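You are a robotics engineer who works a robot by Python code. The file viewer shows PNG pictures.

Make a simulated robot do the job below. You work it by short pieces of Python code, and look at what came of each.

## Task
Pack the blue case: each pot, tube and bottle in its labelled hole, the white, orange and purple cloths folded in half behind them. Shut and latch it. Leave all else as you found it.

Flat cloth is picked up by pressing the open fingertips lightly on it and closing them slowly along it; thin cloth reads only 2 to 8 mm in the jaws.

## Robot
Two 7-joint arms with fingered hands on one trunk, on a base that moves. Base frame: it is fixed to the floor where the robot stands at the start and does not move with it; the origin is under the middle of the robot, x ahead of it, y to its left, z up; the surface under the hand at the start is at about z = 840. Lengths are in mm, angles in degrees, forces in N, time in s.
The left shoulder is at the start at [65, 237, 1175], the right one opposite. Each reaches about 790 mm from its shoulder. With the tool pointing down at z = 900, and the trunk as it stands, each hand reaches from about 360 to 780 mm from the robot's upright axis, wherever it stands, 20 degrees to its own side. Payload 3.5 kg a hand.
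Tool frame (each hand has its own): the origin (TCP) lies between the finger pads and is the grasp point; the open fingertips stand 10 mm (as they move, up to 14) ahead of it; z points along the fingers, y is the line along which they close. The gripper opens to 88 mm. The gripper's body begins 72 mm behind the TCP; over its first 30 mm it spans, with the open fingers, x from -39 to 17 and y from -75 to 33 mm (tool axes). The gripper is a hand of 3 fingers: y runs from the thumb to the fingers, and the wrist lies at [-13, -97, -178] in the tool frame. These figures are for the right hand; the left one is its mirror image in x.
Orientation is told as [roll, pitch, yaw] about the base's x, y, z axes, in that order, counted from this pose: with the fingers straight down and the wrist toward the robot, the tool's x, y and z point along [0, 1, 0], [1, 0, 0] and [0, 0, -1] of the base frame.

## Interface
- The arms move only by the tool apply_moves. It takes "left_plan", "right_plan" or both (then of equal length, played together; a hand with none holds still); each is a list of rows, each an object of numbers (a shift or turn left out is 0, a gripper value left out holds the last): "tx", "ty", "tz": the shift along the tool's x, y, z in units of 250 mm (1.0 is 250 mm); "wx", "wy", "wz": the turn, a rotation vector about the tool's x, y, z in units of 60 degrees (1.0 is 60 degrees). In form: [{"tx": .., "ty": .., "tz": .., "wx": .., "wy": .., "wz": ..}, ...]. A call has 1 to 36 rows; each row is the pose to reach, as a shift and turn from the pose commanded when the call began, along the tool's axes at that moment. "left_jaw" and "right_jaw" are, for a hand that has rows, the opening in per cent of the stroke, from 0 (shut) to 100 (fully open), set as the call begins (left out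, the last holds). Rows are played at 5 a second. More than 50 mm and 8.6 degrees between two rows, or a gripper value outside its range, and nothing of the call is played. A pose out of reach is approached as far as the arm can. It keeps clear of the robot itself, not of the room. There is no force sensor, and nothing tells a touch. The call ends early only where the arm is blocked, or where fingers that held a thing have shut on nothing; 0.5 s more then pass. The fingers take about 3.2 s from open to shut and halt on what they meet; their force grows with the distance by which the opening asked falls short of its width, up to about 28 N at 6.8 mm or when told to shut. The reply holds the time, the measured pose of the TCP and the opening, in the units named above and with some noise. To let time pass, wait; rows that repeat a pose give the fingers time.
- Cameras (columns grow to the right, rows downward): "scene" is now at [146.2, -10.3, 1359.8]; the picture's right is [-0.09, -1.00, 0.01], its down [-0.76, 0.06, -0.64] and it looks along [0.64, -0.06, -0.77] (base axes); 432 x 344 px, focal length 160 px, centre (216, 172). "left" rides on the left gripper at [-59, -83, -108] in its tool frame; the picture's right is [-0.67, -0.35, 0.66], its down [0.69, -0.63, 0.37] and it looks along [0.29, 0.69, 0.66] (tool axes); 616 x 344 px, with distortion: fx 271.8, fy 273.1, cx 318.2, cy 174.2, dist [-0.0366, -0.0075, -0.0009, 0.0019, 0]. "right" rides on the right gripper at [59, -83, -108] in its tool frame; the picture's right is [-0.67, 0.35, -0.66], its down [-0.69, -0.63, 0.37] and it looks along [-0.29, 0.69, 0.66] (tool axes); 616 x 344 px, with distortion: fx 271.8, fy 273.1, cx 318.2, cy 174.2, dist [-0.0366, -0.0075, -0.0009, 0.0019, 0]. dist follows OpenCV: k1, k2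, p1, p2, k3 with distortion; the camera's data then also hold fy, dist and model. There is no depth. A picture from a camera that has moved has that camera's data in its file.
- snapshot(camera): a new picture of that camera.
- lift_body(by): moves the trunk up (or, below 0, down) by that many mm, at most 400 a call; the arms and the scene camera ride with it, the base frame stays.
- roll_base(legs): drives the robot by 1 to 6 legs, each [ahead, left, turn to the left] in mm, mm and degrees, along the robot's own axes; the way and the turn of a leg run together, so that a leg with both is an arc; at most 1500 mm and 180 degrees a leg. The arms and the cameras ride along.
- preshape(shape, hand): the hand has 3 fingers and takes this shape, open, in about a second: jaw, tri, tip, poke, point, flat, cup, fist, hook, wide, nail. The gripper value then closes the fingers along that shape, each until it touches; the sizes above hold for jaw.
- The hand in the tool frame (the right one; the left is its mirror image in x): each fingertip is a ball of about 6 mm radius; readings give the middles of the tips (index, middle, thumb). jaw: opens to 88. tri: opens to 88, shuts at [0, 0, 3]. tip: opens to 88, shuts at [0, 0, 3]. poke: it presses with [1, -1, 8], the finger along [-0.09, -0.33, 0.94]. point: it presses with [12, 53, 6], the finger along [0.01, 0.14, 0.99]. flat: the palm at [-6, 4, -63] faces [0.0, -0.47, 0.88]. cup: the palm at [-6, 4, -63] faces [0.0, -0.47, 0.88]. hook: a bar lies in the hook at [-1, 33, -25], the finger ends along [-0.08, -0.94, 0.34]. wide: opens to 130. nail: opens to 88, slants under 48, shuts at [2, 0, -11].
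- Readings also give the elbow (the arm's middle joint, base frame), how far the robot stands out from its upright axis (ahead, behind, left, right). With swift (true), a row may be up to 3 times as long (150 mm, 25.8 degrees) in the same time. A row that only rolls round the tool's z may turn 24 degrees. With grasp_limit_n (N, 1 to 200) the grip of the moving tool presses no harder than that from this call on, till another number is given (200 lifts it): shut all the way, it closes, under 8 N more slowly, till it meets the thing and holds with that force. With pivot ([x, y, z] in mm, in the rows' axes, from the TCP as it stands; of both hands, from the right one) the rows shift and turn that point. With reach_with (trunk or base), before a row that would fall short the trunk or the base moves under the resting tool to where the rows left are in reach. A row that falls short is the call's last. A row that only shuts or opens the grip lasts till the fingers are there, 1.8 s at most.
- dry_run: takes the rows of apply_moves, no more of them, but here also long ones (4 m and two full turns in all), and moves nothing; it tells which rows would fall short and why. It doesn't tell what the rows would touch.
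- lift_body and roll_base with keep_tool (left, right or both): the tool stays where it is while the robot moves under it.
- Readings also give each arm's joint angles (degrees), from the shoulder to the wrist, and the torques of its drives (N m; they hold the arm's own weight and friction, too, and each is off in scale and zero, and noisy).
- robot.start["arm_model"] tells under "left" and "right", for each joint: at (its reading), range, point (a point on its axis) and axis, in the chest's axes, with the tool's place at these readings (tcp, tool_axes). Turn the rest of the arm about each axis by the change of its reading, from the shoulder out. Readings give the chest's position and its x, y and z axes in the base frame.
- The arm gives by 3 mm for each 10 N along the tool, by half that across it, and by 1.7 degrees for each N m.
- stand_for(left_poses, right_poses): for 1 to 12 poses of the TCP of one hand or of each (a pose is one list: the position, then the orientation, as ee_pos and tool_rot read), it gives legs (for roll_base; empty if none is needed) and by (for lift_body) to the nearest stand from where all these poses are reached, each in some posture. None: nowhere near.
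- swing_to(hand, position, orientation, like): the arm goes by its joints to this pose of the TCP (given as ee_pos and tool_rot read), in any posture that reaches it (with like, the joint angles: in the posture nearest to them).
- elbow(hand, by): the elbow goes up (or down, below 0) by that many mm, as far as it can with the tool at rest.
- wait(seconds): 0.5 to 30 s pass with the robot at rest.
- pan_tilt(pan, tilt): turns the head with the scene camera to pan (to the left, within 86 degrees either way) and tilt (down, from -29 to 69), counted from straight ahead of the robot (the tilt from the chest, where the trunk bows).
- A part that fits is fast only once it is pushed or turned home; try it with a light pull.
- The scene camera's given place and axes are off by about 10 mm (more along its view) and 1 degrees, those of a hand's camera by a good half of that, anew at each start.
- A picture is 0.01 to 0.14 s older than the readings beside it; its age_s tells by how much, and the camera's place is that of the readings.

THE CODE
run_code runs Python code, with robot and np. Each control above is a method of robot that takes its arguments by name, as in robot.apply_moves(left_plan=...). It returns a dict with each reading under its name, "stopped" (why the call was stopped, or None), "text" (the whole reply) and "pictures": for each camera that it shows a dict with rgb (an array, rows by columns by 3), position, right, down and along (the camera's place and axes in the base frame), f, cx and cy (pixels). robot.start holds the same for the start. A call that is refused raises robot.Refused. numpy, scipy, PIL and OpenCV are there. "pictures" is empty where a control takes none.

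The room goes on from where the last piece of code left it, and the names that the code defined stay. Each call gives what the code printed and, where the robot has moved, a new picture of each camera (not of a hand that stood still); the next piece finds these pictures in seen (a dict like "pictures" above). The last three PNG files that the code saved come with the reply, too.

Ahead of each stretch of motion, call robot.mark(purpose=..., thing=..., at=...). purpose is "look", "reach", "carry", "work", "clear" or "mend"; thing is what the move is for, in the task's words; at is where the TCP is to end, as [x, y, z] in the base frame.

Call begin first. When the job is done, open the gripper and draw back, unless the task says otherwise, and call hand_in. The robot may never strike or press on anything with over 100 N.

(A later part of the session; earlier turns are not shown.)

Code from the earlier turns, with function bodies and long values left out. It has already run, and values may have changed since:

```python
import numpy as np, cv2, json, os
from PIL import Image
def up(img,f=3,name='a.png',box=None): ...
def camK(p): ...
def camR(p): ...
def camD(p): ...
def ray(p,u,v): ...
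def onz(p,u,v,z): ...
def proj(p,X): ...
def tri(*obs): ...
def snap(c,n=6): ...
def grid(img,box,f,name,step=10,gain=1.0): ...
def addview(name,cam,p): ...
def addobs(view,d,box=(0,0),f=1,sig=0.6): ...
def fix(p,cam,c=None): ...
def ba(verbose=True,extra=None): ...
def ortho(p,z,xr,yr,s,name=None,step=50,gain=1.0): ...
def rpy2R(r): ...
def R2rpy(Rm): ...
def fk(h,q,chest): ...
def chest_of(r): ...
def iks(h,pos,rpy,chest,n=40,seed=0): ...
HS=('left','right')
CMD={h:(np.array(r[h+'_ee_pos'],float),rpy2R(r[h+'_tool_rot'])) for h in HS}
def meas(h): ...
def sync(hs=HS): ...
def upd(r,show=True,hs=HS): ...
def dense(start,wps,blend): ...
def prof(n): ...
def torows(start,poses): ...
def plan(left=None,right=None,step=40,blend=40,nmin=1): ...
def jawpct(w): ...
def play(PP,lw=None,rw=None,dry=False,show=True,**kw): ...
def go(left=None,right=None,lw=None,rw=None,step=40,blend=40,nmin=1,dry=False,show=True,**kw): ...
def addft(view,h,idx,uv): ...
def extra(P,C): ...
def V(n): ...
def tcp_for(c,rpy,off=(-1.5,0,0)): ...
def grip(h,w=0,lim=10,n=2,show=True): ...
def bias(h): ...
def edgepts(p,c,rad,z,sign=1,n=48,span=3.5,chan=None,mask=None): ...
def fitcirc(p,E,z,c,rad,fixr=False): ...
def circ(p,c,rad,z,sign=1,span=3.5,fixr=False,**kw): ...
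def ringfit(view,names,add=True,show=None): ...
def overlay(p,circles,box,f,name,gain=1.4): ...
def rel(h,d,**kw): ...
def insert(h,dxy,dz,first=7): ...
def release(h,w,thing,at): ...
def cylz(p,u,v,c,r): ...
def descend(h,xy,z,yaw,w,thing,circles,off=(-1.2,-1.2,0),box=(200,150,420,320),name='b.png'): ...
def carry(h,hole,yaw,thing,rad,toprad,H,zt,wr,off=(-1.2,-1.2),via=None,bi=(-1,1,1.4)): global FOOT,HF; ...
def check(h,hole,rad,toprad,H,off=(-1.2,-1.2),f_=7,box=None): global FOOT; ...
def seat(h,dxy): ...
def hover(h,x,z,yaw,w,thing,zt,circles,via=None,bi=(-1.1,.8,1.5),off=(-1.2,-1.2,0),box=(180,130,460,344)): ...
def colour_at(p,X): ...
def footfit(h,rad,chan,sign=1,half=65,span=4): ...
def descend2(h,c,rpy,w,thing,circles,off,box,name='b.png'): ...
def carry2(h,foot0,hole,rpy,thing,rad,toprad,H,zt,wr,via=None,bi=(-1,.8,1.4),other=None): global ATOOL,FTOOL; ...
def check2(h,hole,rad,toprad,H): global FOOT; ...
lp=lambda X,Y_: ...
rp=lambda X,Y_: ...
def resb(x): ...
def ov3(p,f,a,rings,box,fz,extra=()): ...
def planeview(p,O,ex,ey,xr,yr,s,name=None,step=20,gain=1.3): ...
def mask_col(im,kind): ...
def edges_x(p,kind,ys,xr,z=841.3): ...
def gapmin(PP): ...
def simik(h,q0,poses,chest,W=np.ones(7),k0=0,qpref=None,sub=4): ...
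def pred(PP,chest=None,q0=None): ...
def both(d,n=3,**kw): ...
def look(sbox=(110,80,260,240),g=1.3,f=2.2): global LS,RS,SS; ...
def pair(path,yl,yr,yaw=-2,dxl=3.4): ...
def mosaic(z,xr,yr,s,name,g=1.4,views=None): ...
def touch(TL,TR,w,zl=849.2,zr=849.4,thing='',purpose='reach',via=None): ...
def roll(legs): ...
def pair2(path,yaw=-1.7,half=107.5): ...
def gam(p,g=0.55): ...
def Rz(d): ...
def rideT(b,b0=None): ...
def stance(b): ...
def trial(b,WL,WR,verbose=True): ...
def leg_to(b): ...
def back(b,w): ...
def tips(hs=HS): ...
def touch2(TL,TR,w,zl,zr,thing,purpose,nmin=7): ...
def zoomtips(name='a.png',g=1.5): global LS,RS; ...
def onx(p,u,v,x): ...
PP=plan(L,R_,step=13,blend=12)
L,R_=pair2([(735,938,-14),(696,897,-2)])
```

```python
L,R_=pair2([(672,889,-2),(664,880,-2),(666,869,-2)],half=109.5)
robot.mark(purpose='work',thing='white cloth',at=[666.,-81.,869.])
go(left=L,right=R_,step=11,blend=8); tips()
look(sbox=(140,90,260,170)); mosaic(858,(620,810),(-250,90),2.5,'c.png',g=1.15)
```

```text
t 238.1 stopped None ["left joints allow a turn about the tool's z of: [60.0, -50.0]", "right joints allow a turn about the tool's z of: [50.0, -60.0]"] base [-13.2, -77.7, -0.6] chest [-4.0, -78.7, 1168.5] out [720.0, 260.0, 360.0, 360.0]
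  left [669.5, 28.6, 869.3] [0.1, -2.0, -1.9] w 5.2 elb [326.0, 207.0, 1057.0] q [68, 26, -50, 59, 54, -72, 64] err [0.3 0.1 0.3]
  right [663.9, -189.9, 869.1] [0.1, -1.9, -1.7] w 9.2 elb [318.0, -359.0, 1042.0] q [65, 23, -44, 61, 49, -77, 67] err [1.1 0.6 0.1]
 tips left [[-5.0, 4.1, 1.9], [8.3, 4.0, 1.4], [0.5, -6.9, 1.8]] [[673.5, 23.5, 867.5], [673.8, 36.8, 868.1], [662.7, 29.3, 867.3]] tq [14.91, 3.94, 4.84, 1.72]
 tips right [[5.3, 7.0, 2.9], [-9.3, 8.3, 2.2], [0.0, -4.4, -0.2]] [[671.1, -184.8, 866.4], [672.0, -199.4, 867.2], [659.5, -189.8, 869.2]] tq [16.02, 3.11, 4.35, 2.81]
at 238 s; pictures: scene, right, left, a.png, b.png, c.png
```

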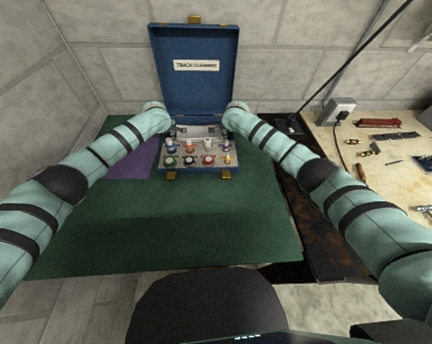

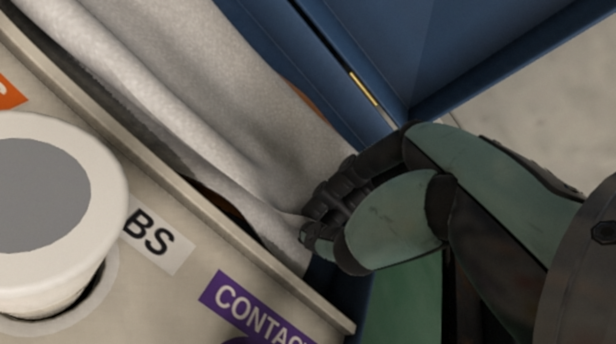

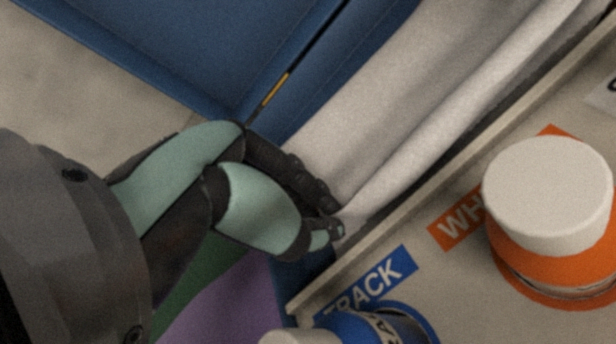

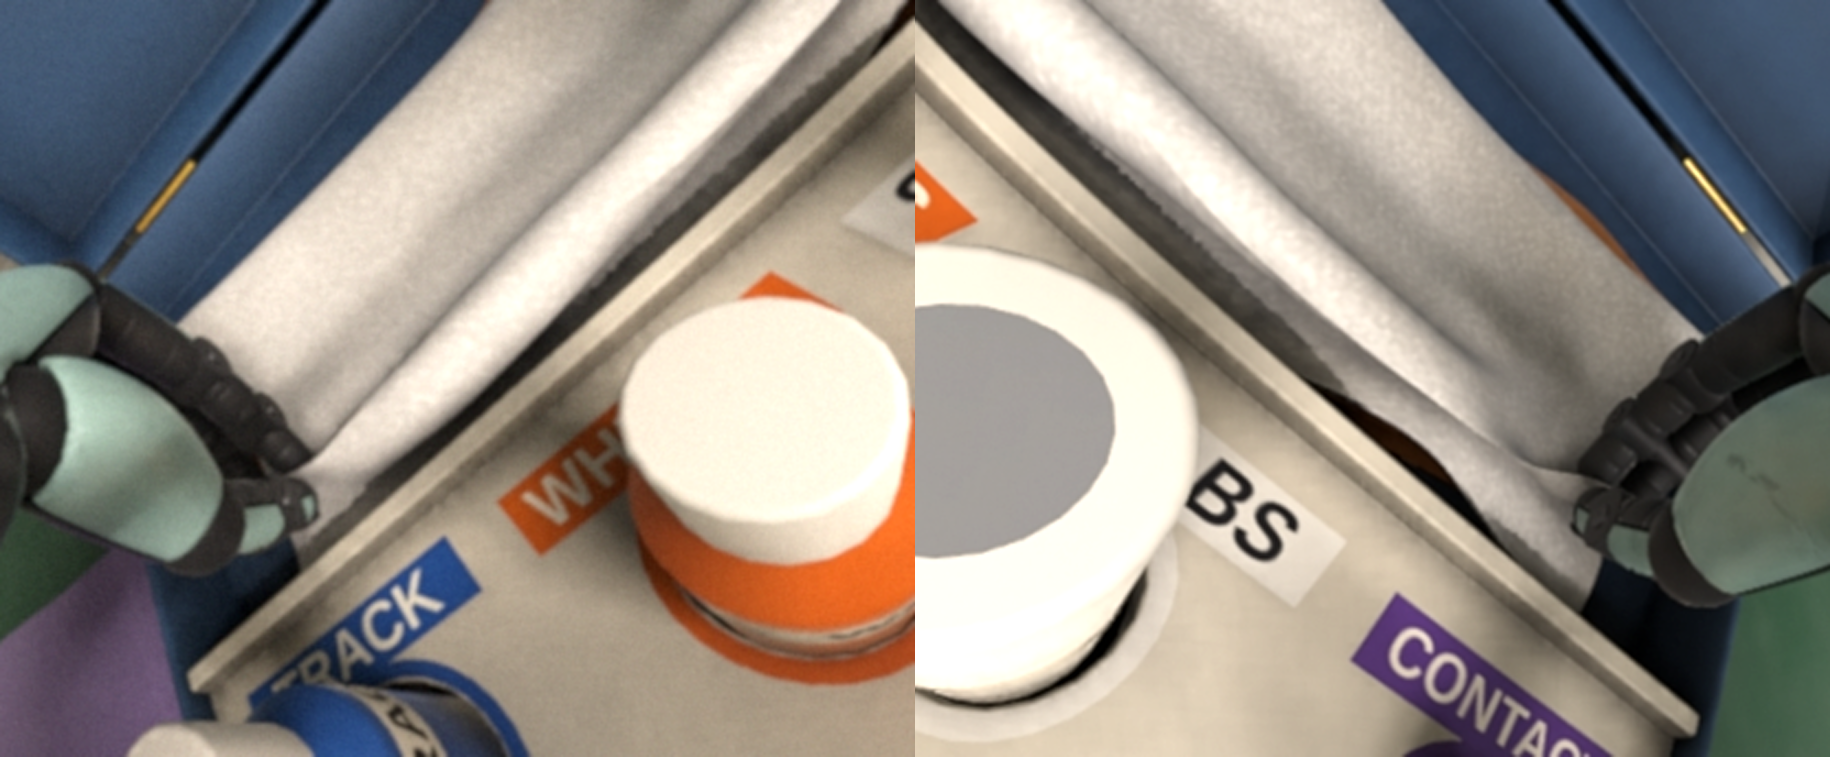

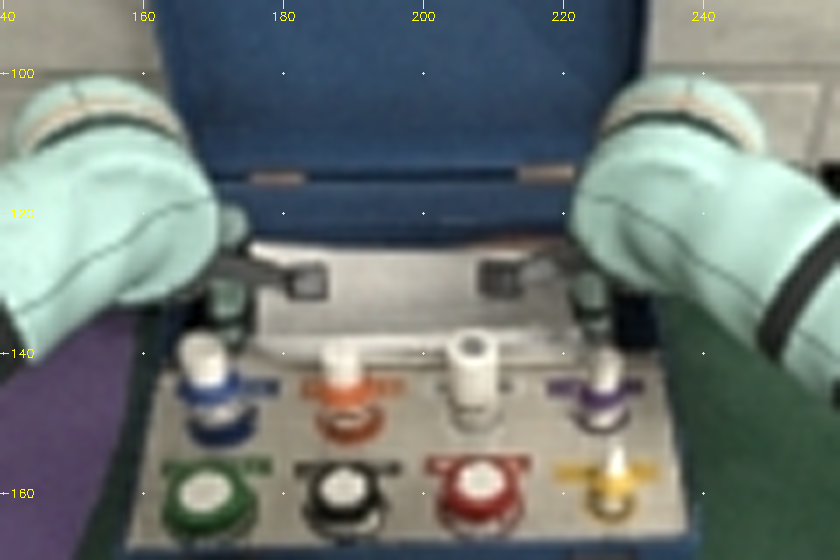

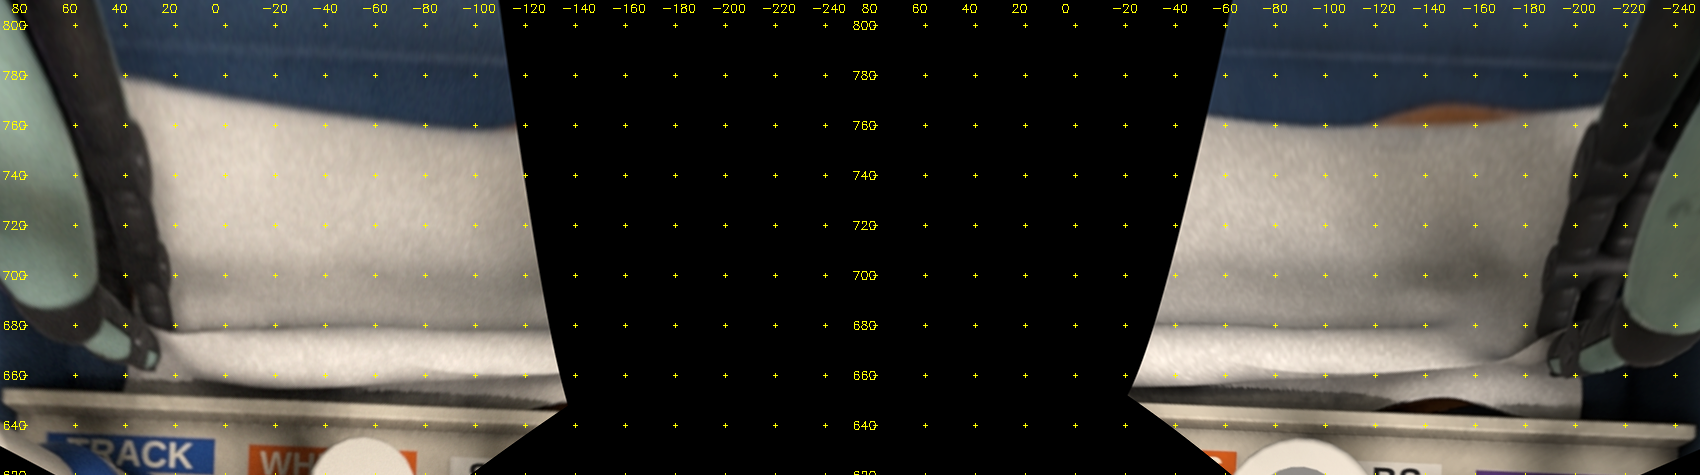

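```python
R2=fix(snap('right',8),'right'); L2=fix(snap('left',8),'left')
grid(gam(R2,.75)['rgb'],(0,0,350,310),4,'a.png',20,1.15)
grid(gam(L2,.75)['rgb'],(290,0,616,290),4,'b.png',20,1.15)
```

```text
at 238 s; pictures: a.png, b.png
```

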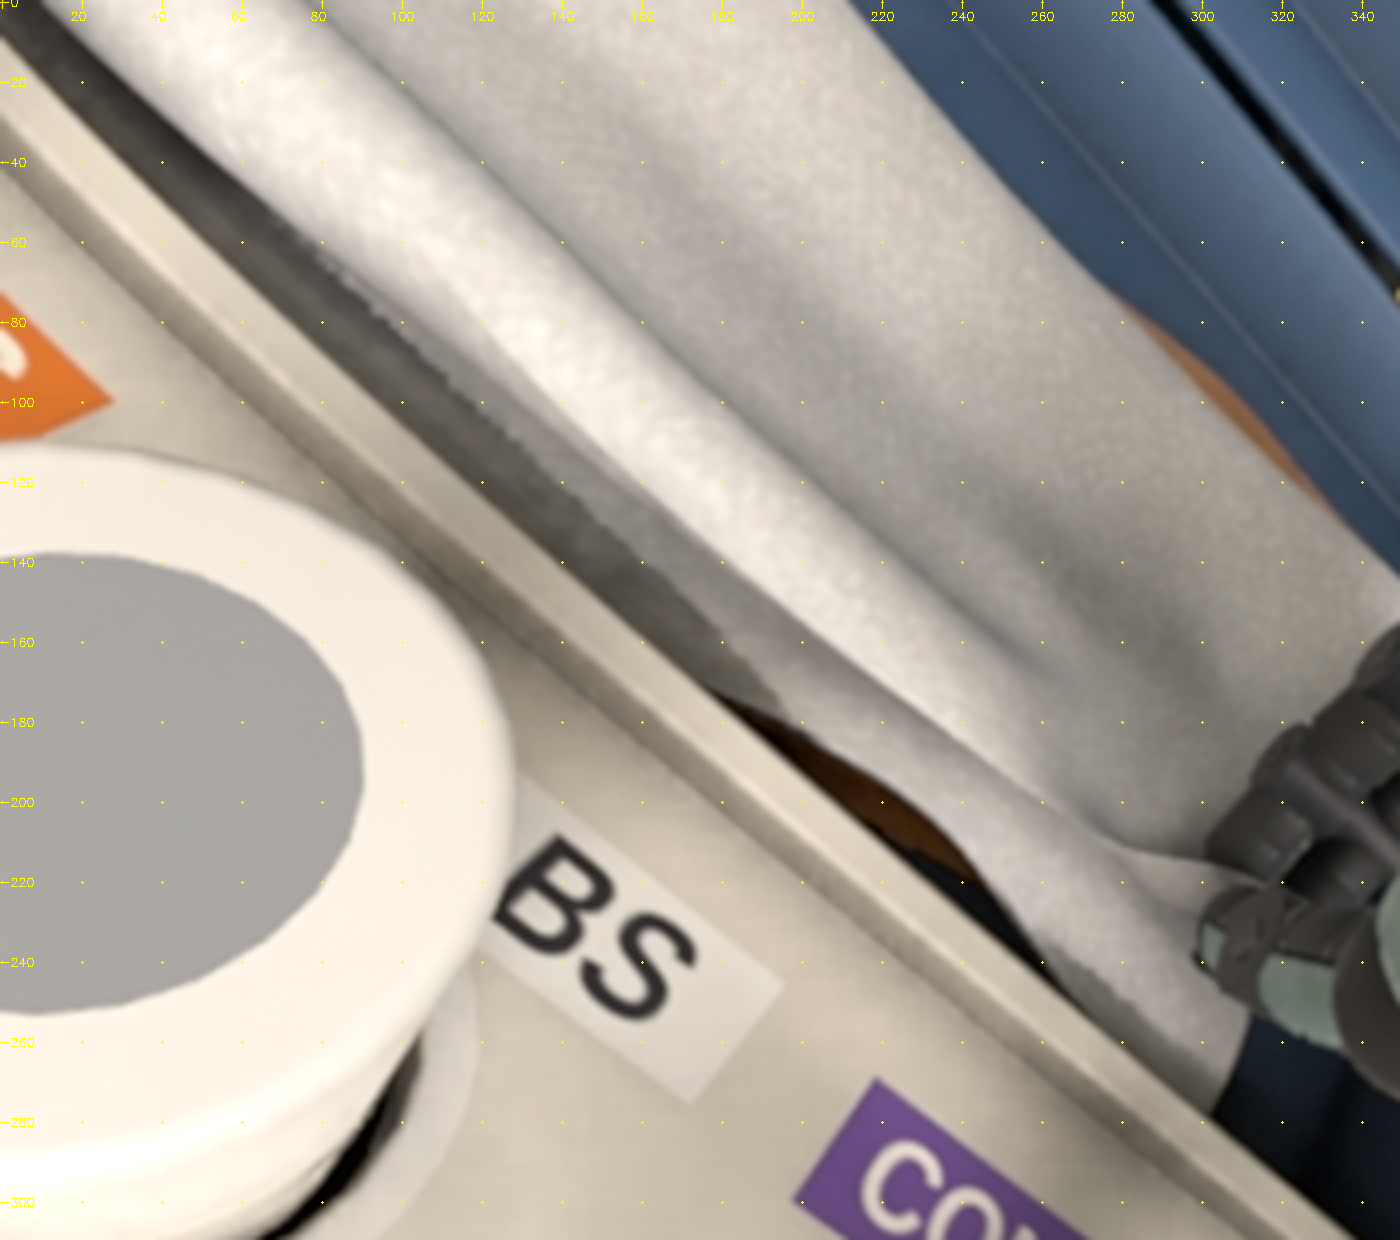

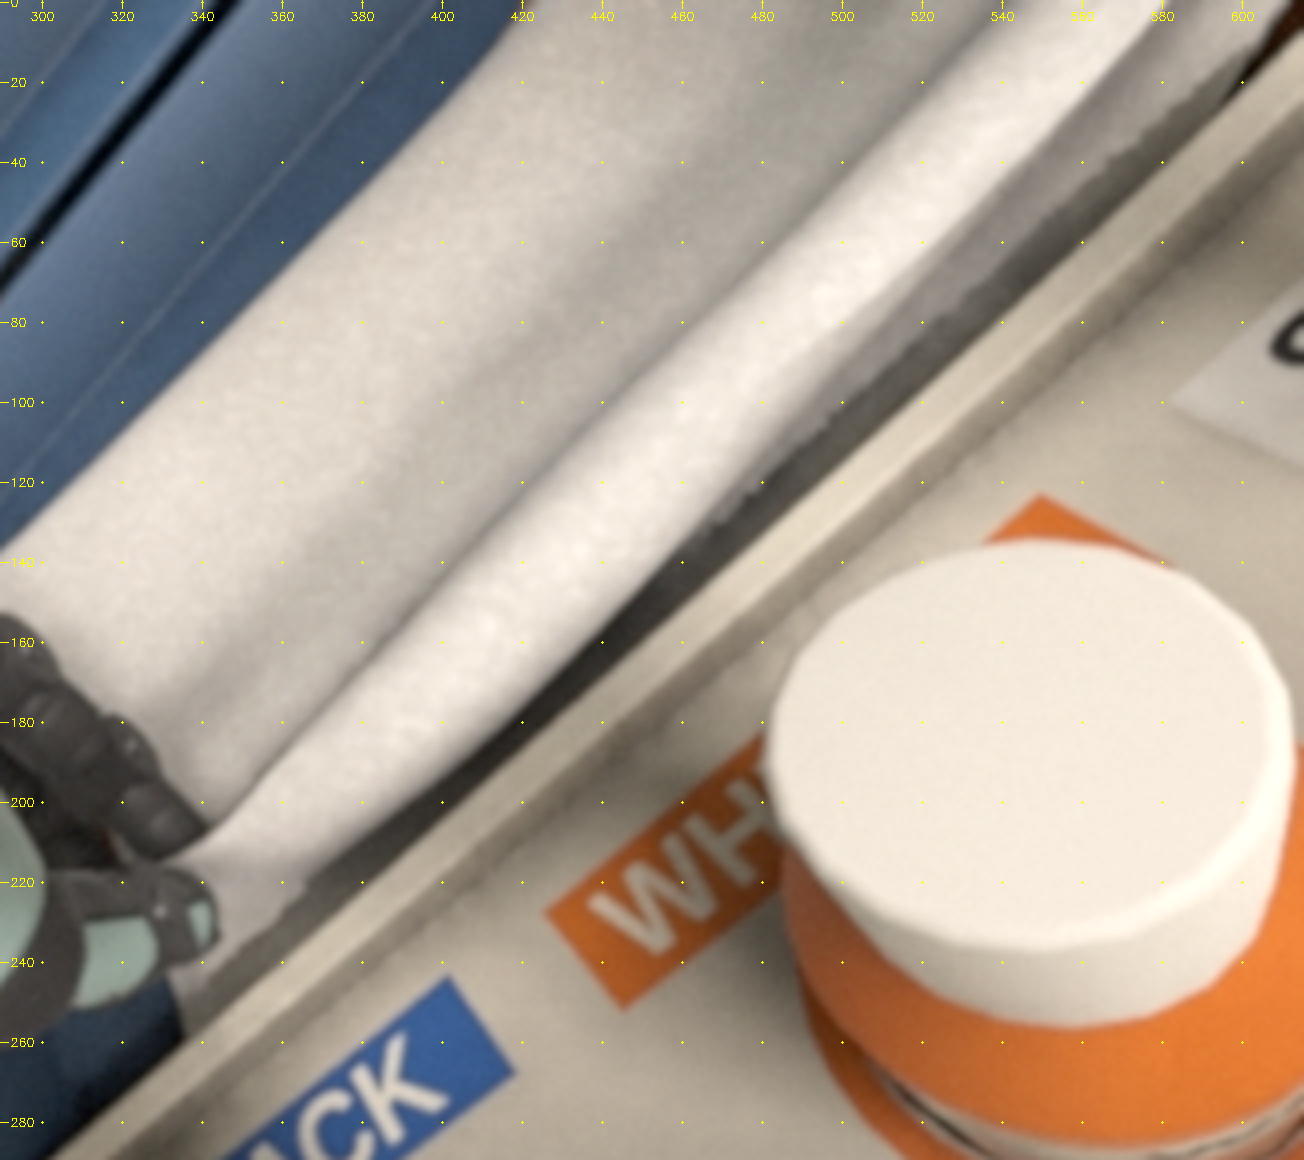

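```python
L,R_=pair2([(667,905,-2)],half=110.5)
robot.mark(purpose='mend',thing='white cloth',at=[667.,-81.,905.])
go(left=L,right=R_,step=14); tips()
look(sbox=(140,90,260,170)); mosaic(865,(620,810),(-250,90),2.5,'c.png',g=1.15)
```

```text
t 239.4 stopped None ["left joints allow a turn about the tool's z of: [60.0, -50.0]", "right joints allow a turn about the tool's z of: [50.0, -60.0]"] base [-13.2, -77.7, -0.6] chest [-3.7, -78.6, 1168.5] out [720.0, 260.0, 370.0, 360.0]
  left [670.6, 29.9, 904.4] [0.1, -2.0, -1.9] w 5.2 elb [330.0, 213.0, 1070.0] q [70, 28, -48, 63, 57, -77, 65] err [ 0.4  0.4 -0.6]
  right [664.6, -191.5, 904.6] [0.0, -1.9, -1.7] w 9.2 elb [322.0, -365.0, 1054.0] q [67, 24, -41, 64, 52, -83, 68] err [ 0.8  0.  -0.4]
 tips left [[-5.0, 4.1, 1.9], [8.3, 4.0, 1.4], [0.5, -6.9, 1.8]] [[674.6, 24.8, 902.6], [674.9, 38.1, 903.2], [663.8, 30.6, 902.4]] tq [15.95, 3.8, 5.64, 1.88]
 tips right [[5.3, 7.0, 2.9], [-9.3, 8.3, 2.2], [0.0, -4.4, -0.2]] [[671.8, -186.4, 901.9], [672.7, -201.0, 902.7], [660.2, -191.4, 904.7]] tq [16.29, 3.17, 4.62, 2.85]
at 240 s; pictures: scene, right, left, a.png, b.png, c.png
```

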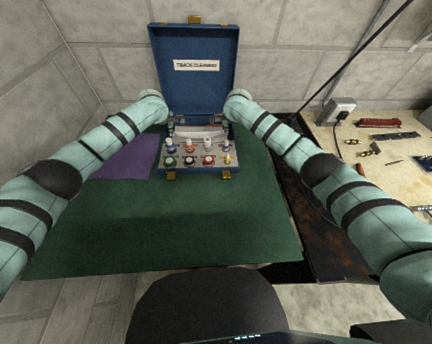

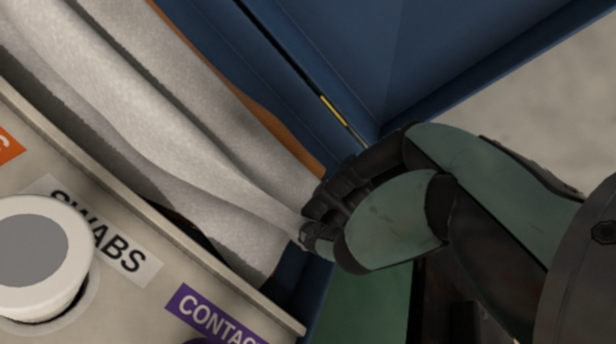

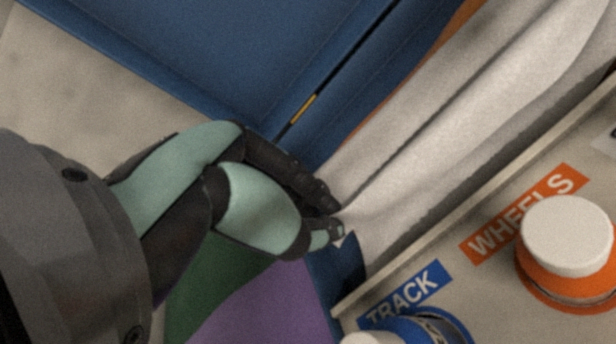

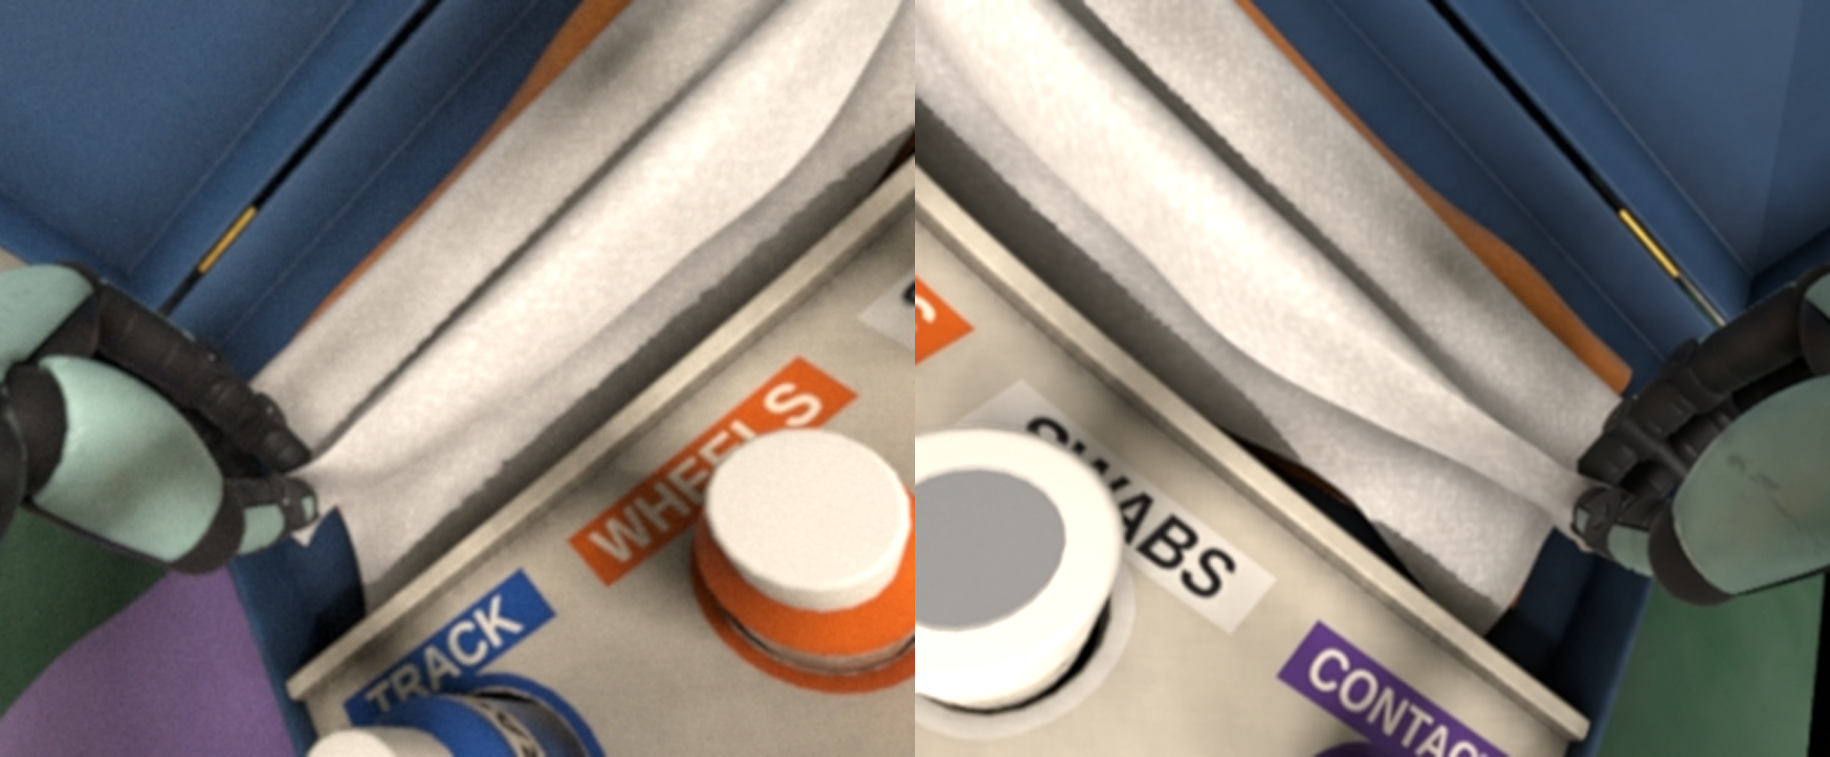

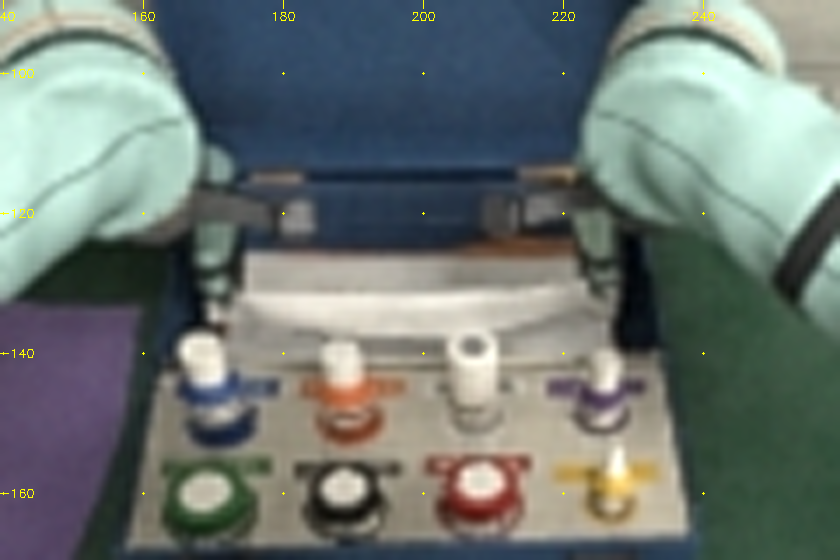

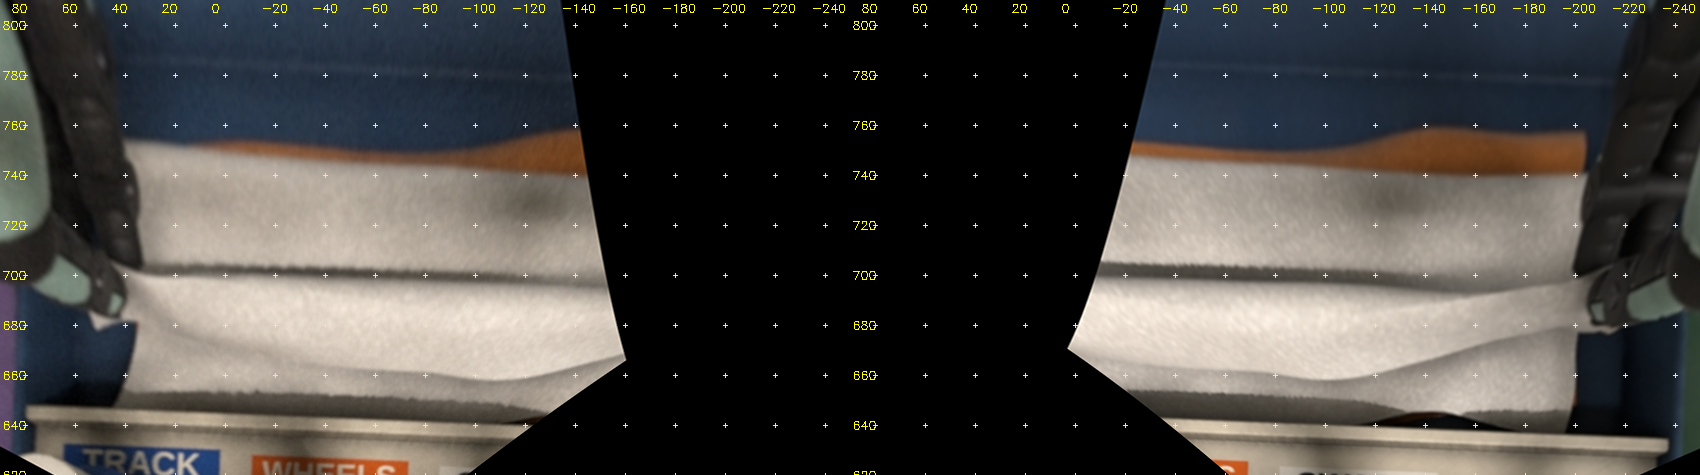

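```python
L,R_=pair2([(667,896,-2),(677,886,-2),(682,872,-2)],half=110.5)
robot.mark(purpose='work',thing='white cloth',at=[682.,-81.,872.])
go(left=L,right=R_,step=9,blend=6); tips()
look(sbox=(140,90,260,170)); mosaic(860,(620,810),(-250,90),2.5,'c.png',g=1.15)
```

```text
t 241.0 stopped None ["left joints allow a turn about the tool's z of: [40.0, -40.0]", "right joints allow a turn about the tool's z of: [40.0, -50.0]"] base [-13.2, -77.7, -0.6] chest [-3.7, -78.6, 1168.5] out [740.0, 260.0, 350.0, 340.0]
  left [686.0, 29.0, 871.7] [0.1, -1.9, -2.0] w 5.2 elb [332.0, 191.0, 1065.0] q [70, 23, -49, 52, 54, -68, 59] err [ 0.8 -0.  -0.3]
  right [679.7, -191.7, 871.8] [0.1, -1.9, -1.7] w 9.2 elb [324.0, -347.0, 1052.0] q [68, 21, -43, 54, 49, -73, 63] err [ 0.9  0.3 -0.2]
 tips left [[-5.0, 4.1, 1.9], [8.3, 4.0, 1.4], [0.5, -6.9, 1.8]] [[690.0, 23.9, 869.9], [690.3, 37.2, 870.4], [679.2, 29.7, 869.7]] tq [15.75, 4.16, 4.56, 2.52]
 tips right [[5.3, 7.0, 2.9], [-9.3, 8.3, 2.2], [0.0, -4.4, -0.2]] [[686.9, -186.6, 869.1], [687.8, -201.2, 869.9], [675.3, -191.6, 871.9]] tq [15.5, 3.74, 3.91, 3.07]
at 241 s; pictures: scene, right, left, a.png, b.png, c.png
```

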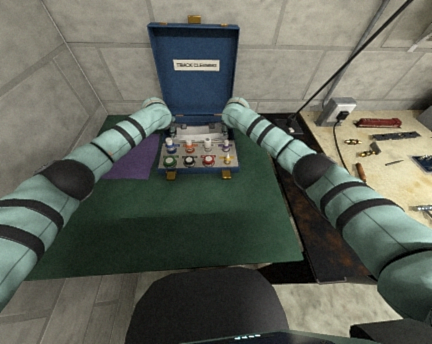

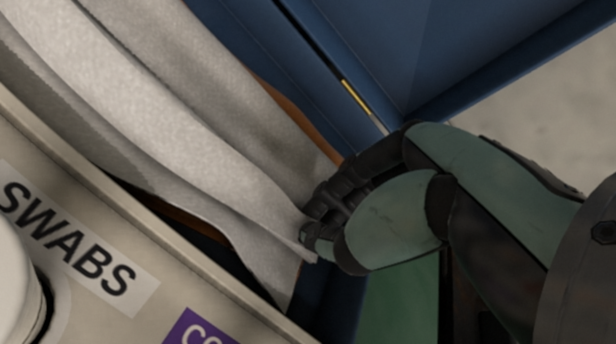

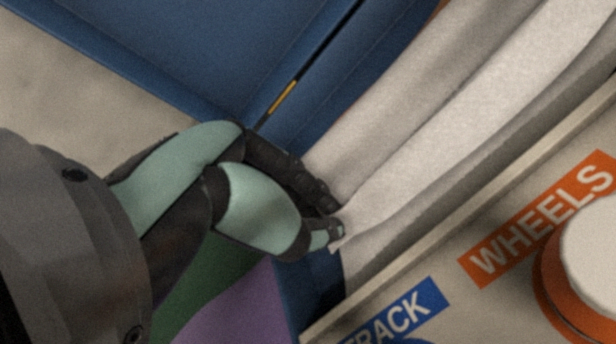

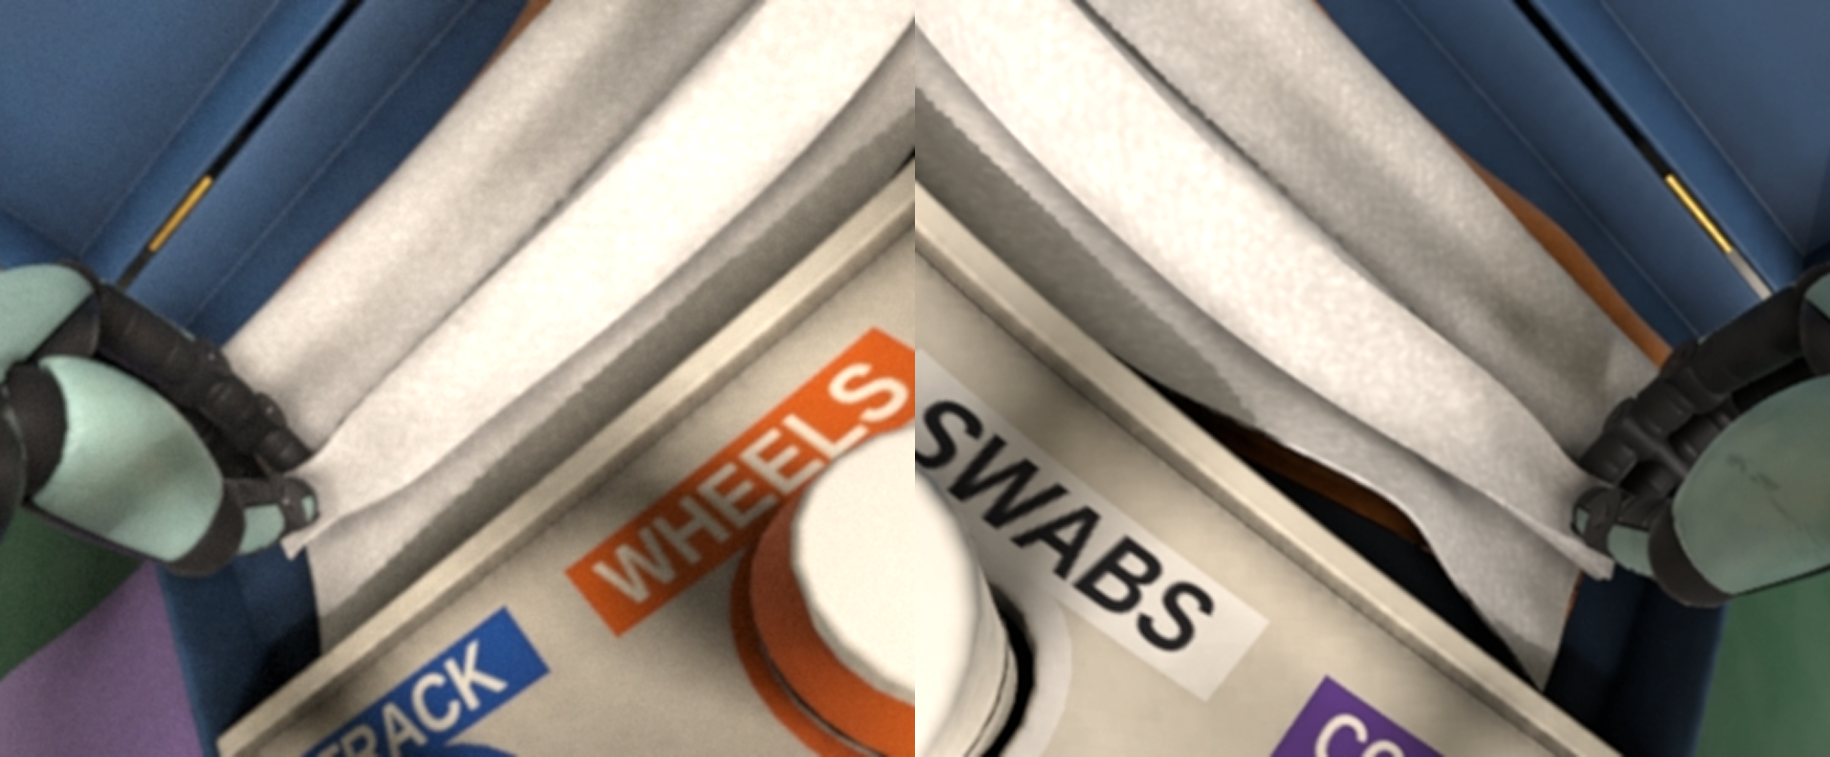

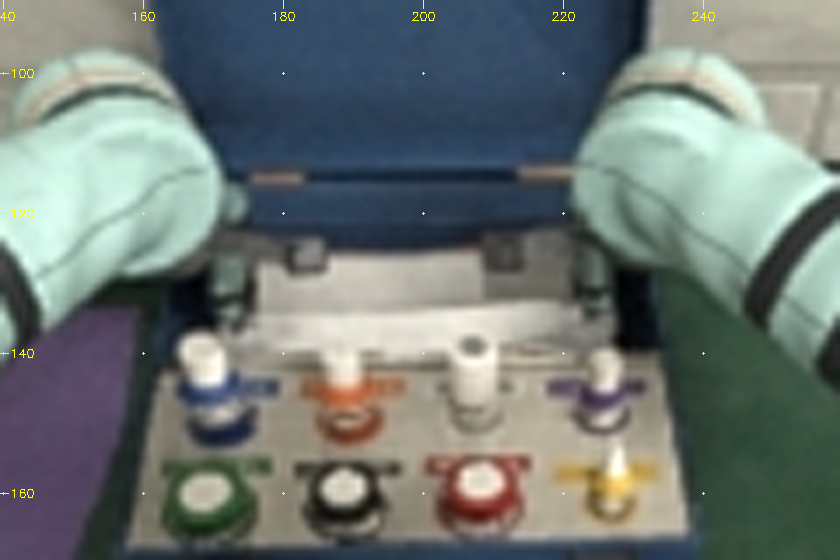

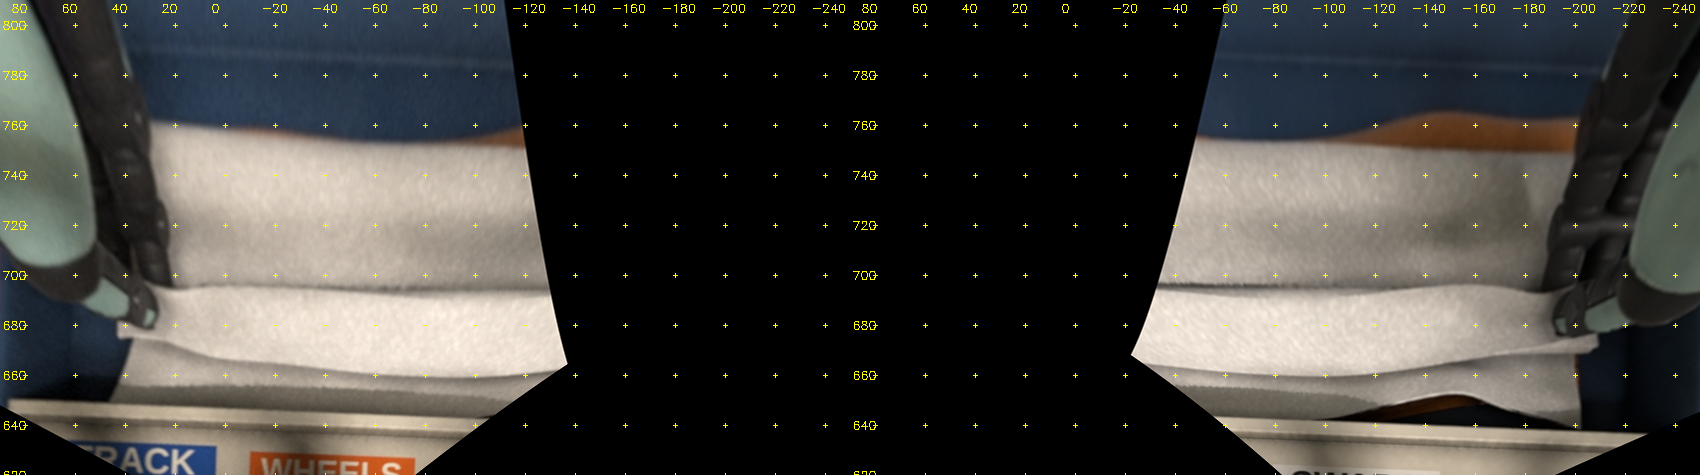

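```python
L,R_=pair2([(676,870.5,-2),(663,869.5,-2)],half=110)
robot.mark(purpose='work',thing='white cloth',at=[663.,-81.,870.])
go(left=L,right=R_,step=6,blend=4); tips()
look(sbox=(140,90,260,170)); mosaic(858,(620,810),(-250,90),2.5,'c.png',g=1.15)
```

```text
t 242.7 stopped None ["left joints allow a turn about the tool's z of: [60.0, -50.0]", "right joints allow a turn about the tool's z of: [50.0, -60.0]"] base [-13.2, -77.7, -0.6] chest [-3.7, -78.6, 1168.2] out [720.0, 260.0, 370.0, 360.0]
  left [666.6, 29.2, 869.3] [0.1, -2.0, -1.9] w 5.2 elb [326.0, 211.0, 1057.0] q [68, 27, -50, 61, 54, -72, 65] err [ 0.4  0.1 -0.2]
  right [660.9, -190.1, 869.2] [0.0, -2.0, -1.7] w 9.2 elb [317.0, -363.0, 1042.0] q [65, 24, -44, 62, 50, -77, 68] err [ 1.1  0.8 -0.3]
 tips left [[-5.0, 4.1, 1.9], [8.3, 4.0, 1.4], [0.5, -6.9, 1.8]] [[670.6, 24.1, 867.5], [670.9, 37.4, 868.1], [659.8, 29.9, 867.3]] tq [14.97, 4.07, 5.49, 2.73]
 tips right [[5.3, 7.0, 2.9], [-9.3, 8.3, 2.2], [0.0, -4.4, -0.2]] [[668.2, -185.0, 866.5], [669.0, -199.6, 867.3], [656.5, -190.0, 869.2]] tq [14.98, 3.9, 4.47, 3.13]
at 243 s; pictures: scene, right, left, a.png, b.png, c.png
```

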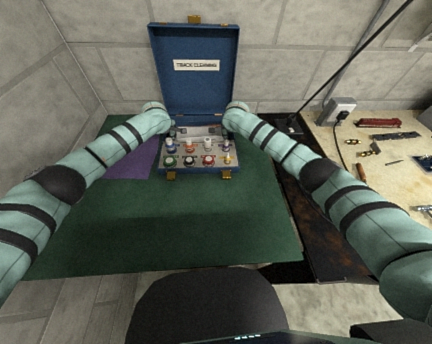

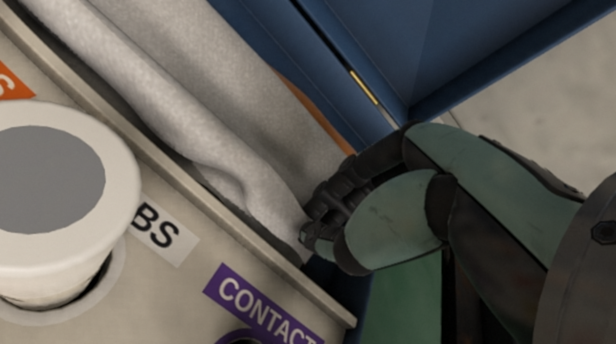

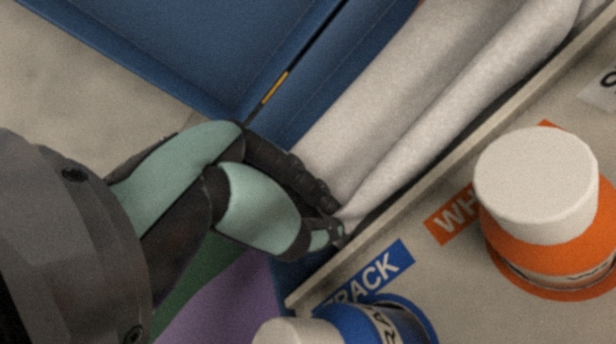

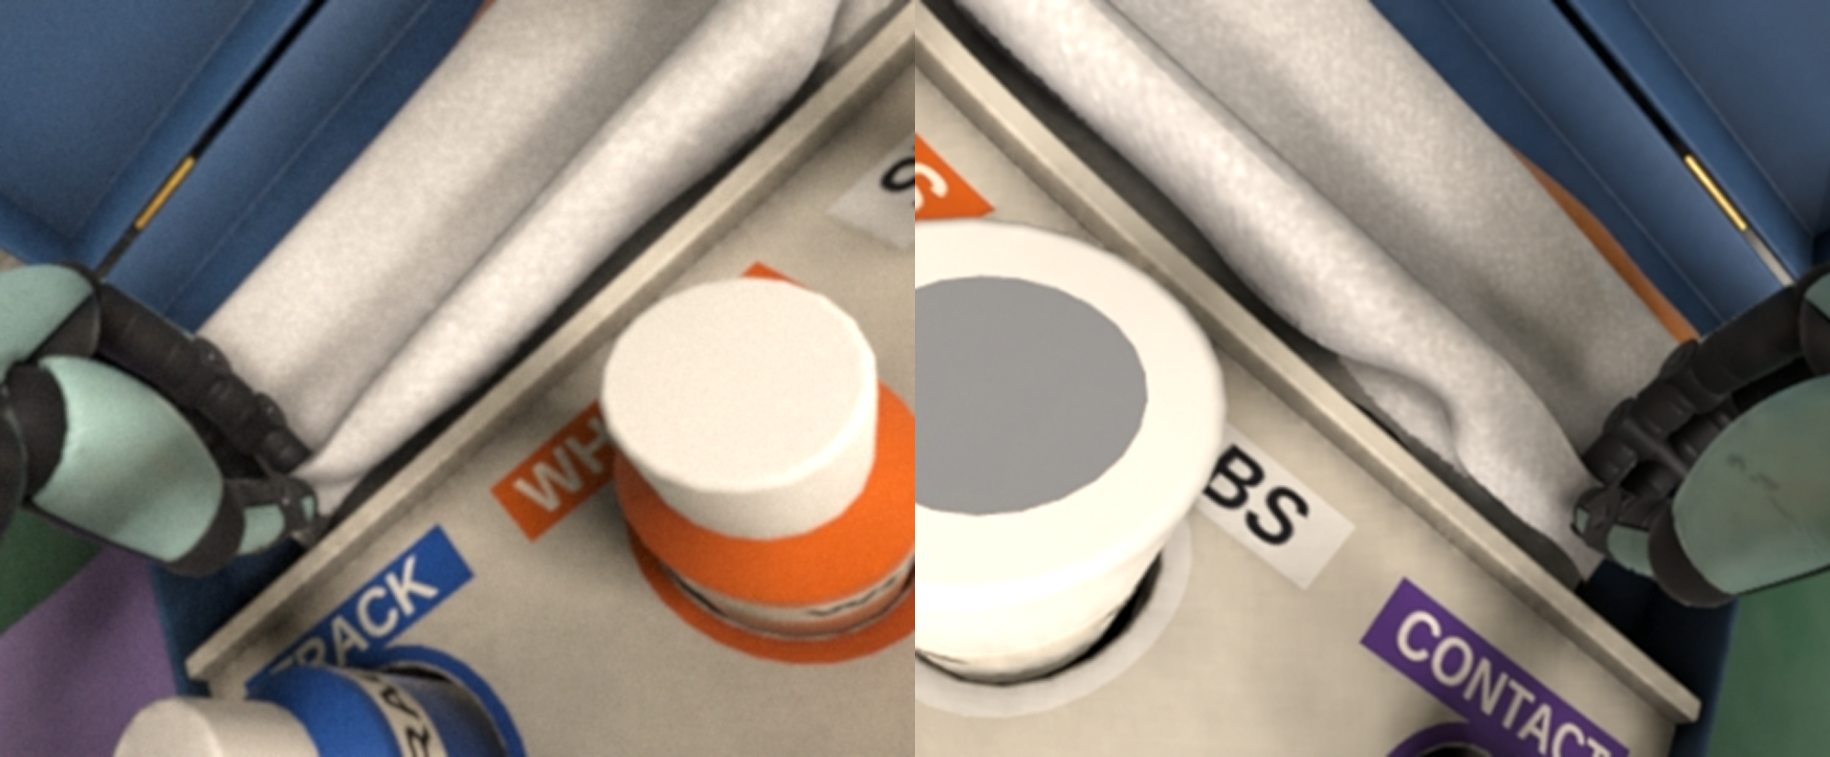

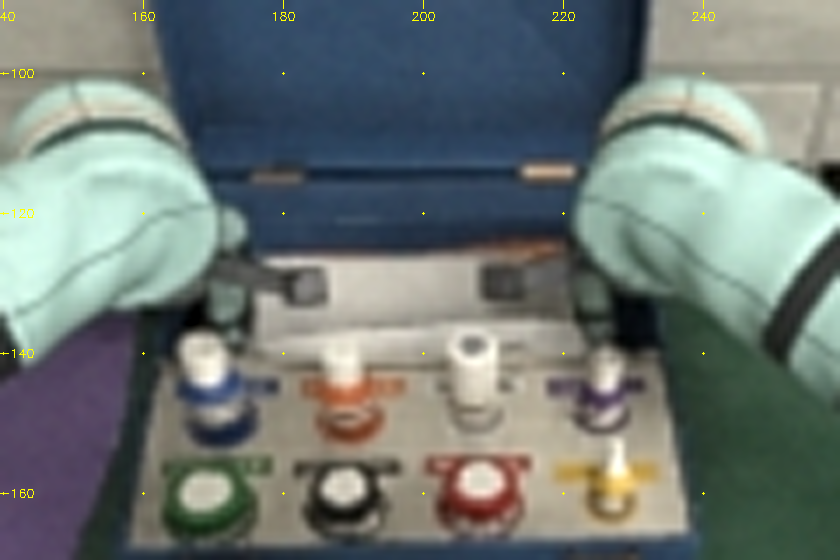

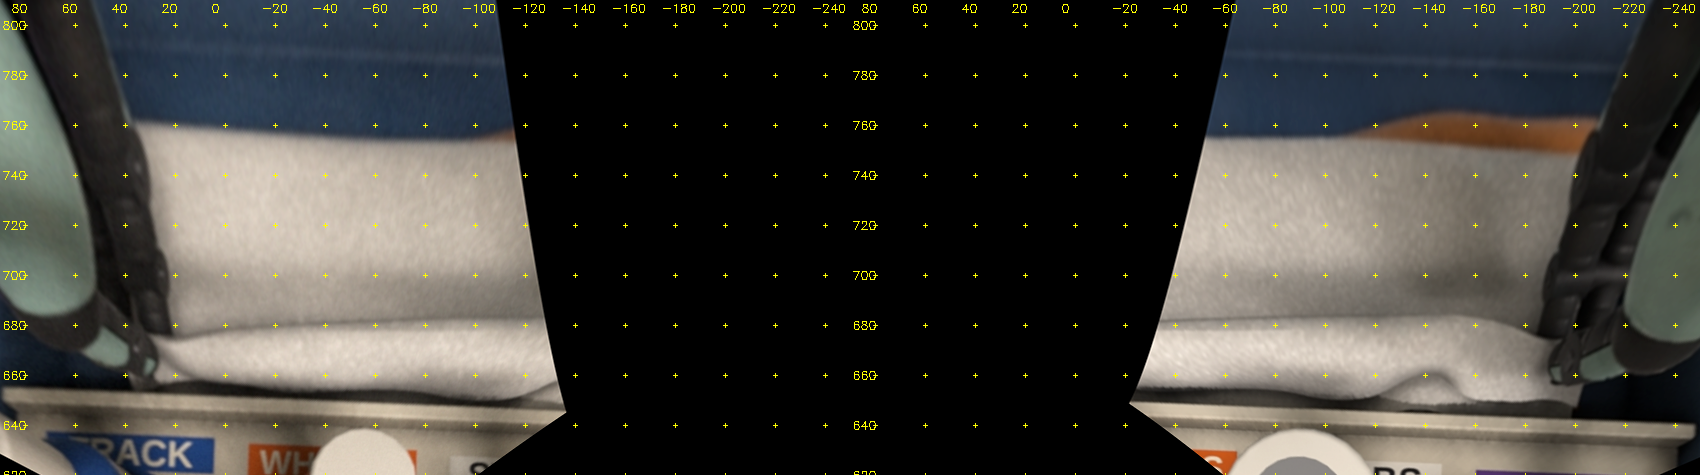

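```python
robot.mark(purpose='clear',thing='white cloth',at=[668.,-81.,975.])
PP={h:[(CMD[h][0]+np.array(d,float),CMD[h][1]) for d in [(3,0,0),(5,0,1),(6,0,2),(6,0,3),(6,0,7),(6,0,16),(6,0,32),(6,0,58),(6,0,84),(6,0,100),(6,0,106)]] for h in HS}
play(PP,lw=24,rw=26)
look(sbox=(140,90,260,170)); mosaic(858,(620,810),(-250,90),2.5,'c.png',g=1.15)
```

```text
t 245.3 stopped None ["left joints allow a turn about the tool's z of: [60.0, -60.0]", "right joints allow a turn about the tool's z of: [60.0, -70.0]"] base [-13.2, -77.7, -0.6] chest [-3.5, -78.6, 1168.1] out [740.0, 260.0, 370.0, 360.0]
  left [673.0, 29.6, 975.4] [0.1, -1.9, -1.9] w 23.4 elb [340.0, 216.0, 1102.0] q [75, 30, -45, 66, 65, -87, 67] err [ 0.8  0.5 -0.1]
  right [666.8, -190.5, 975.2] [0.1, -1.9, -1.7] w 26.4 elb [334.0, -366.0, 1084.0] q [72, 26, -38, 67, 60, -93, 70] err [ 1.   0.4 -0.3]
at 245 s; pictures: scene, right, left, a.png, b.png, c.png
```

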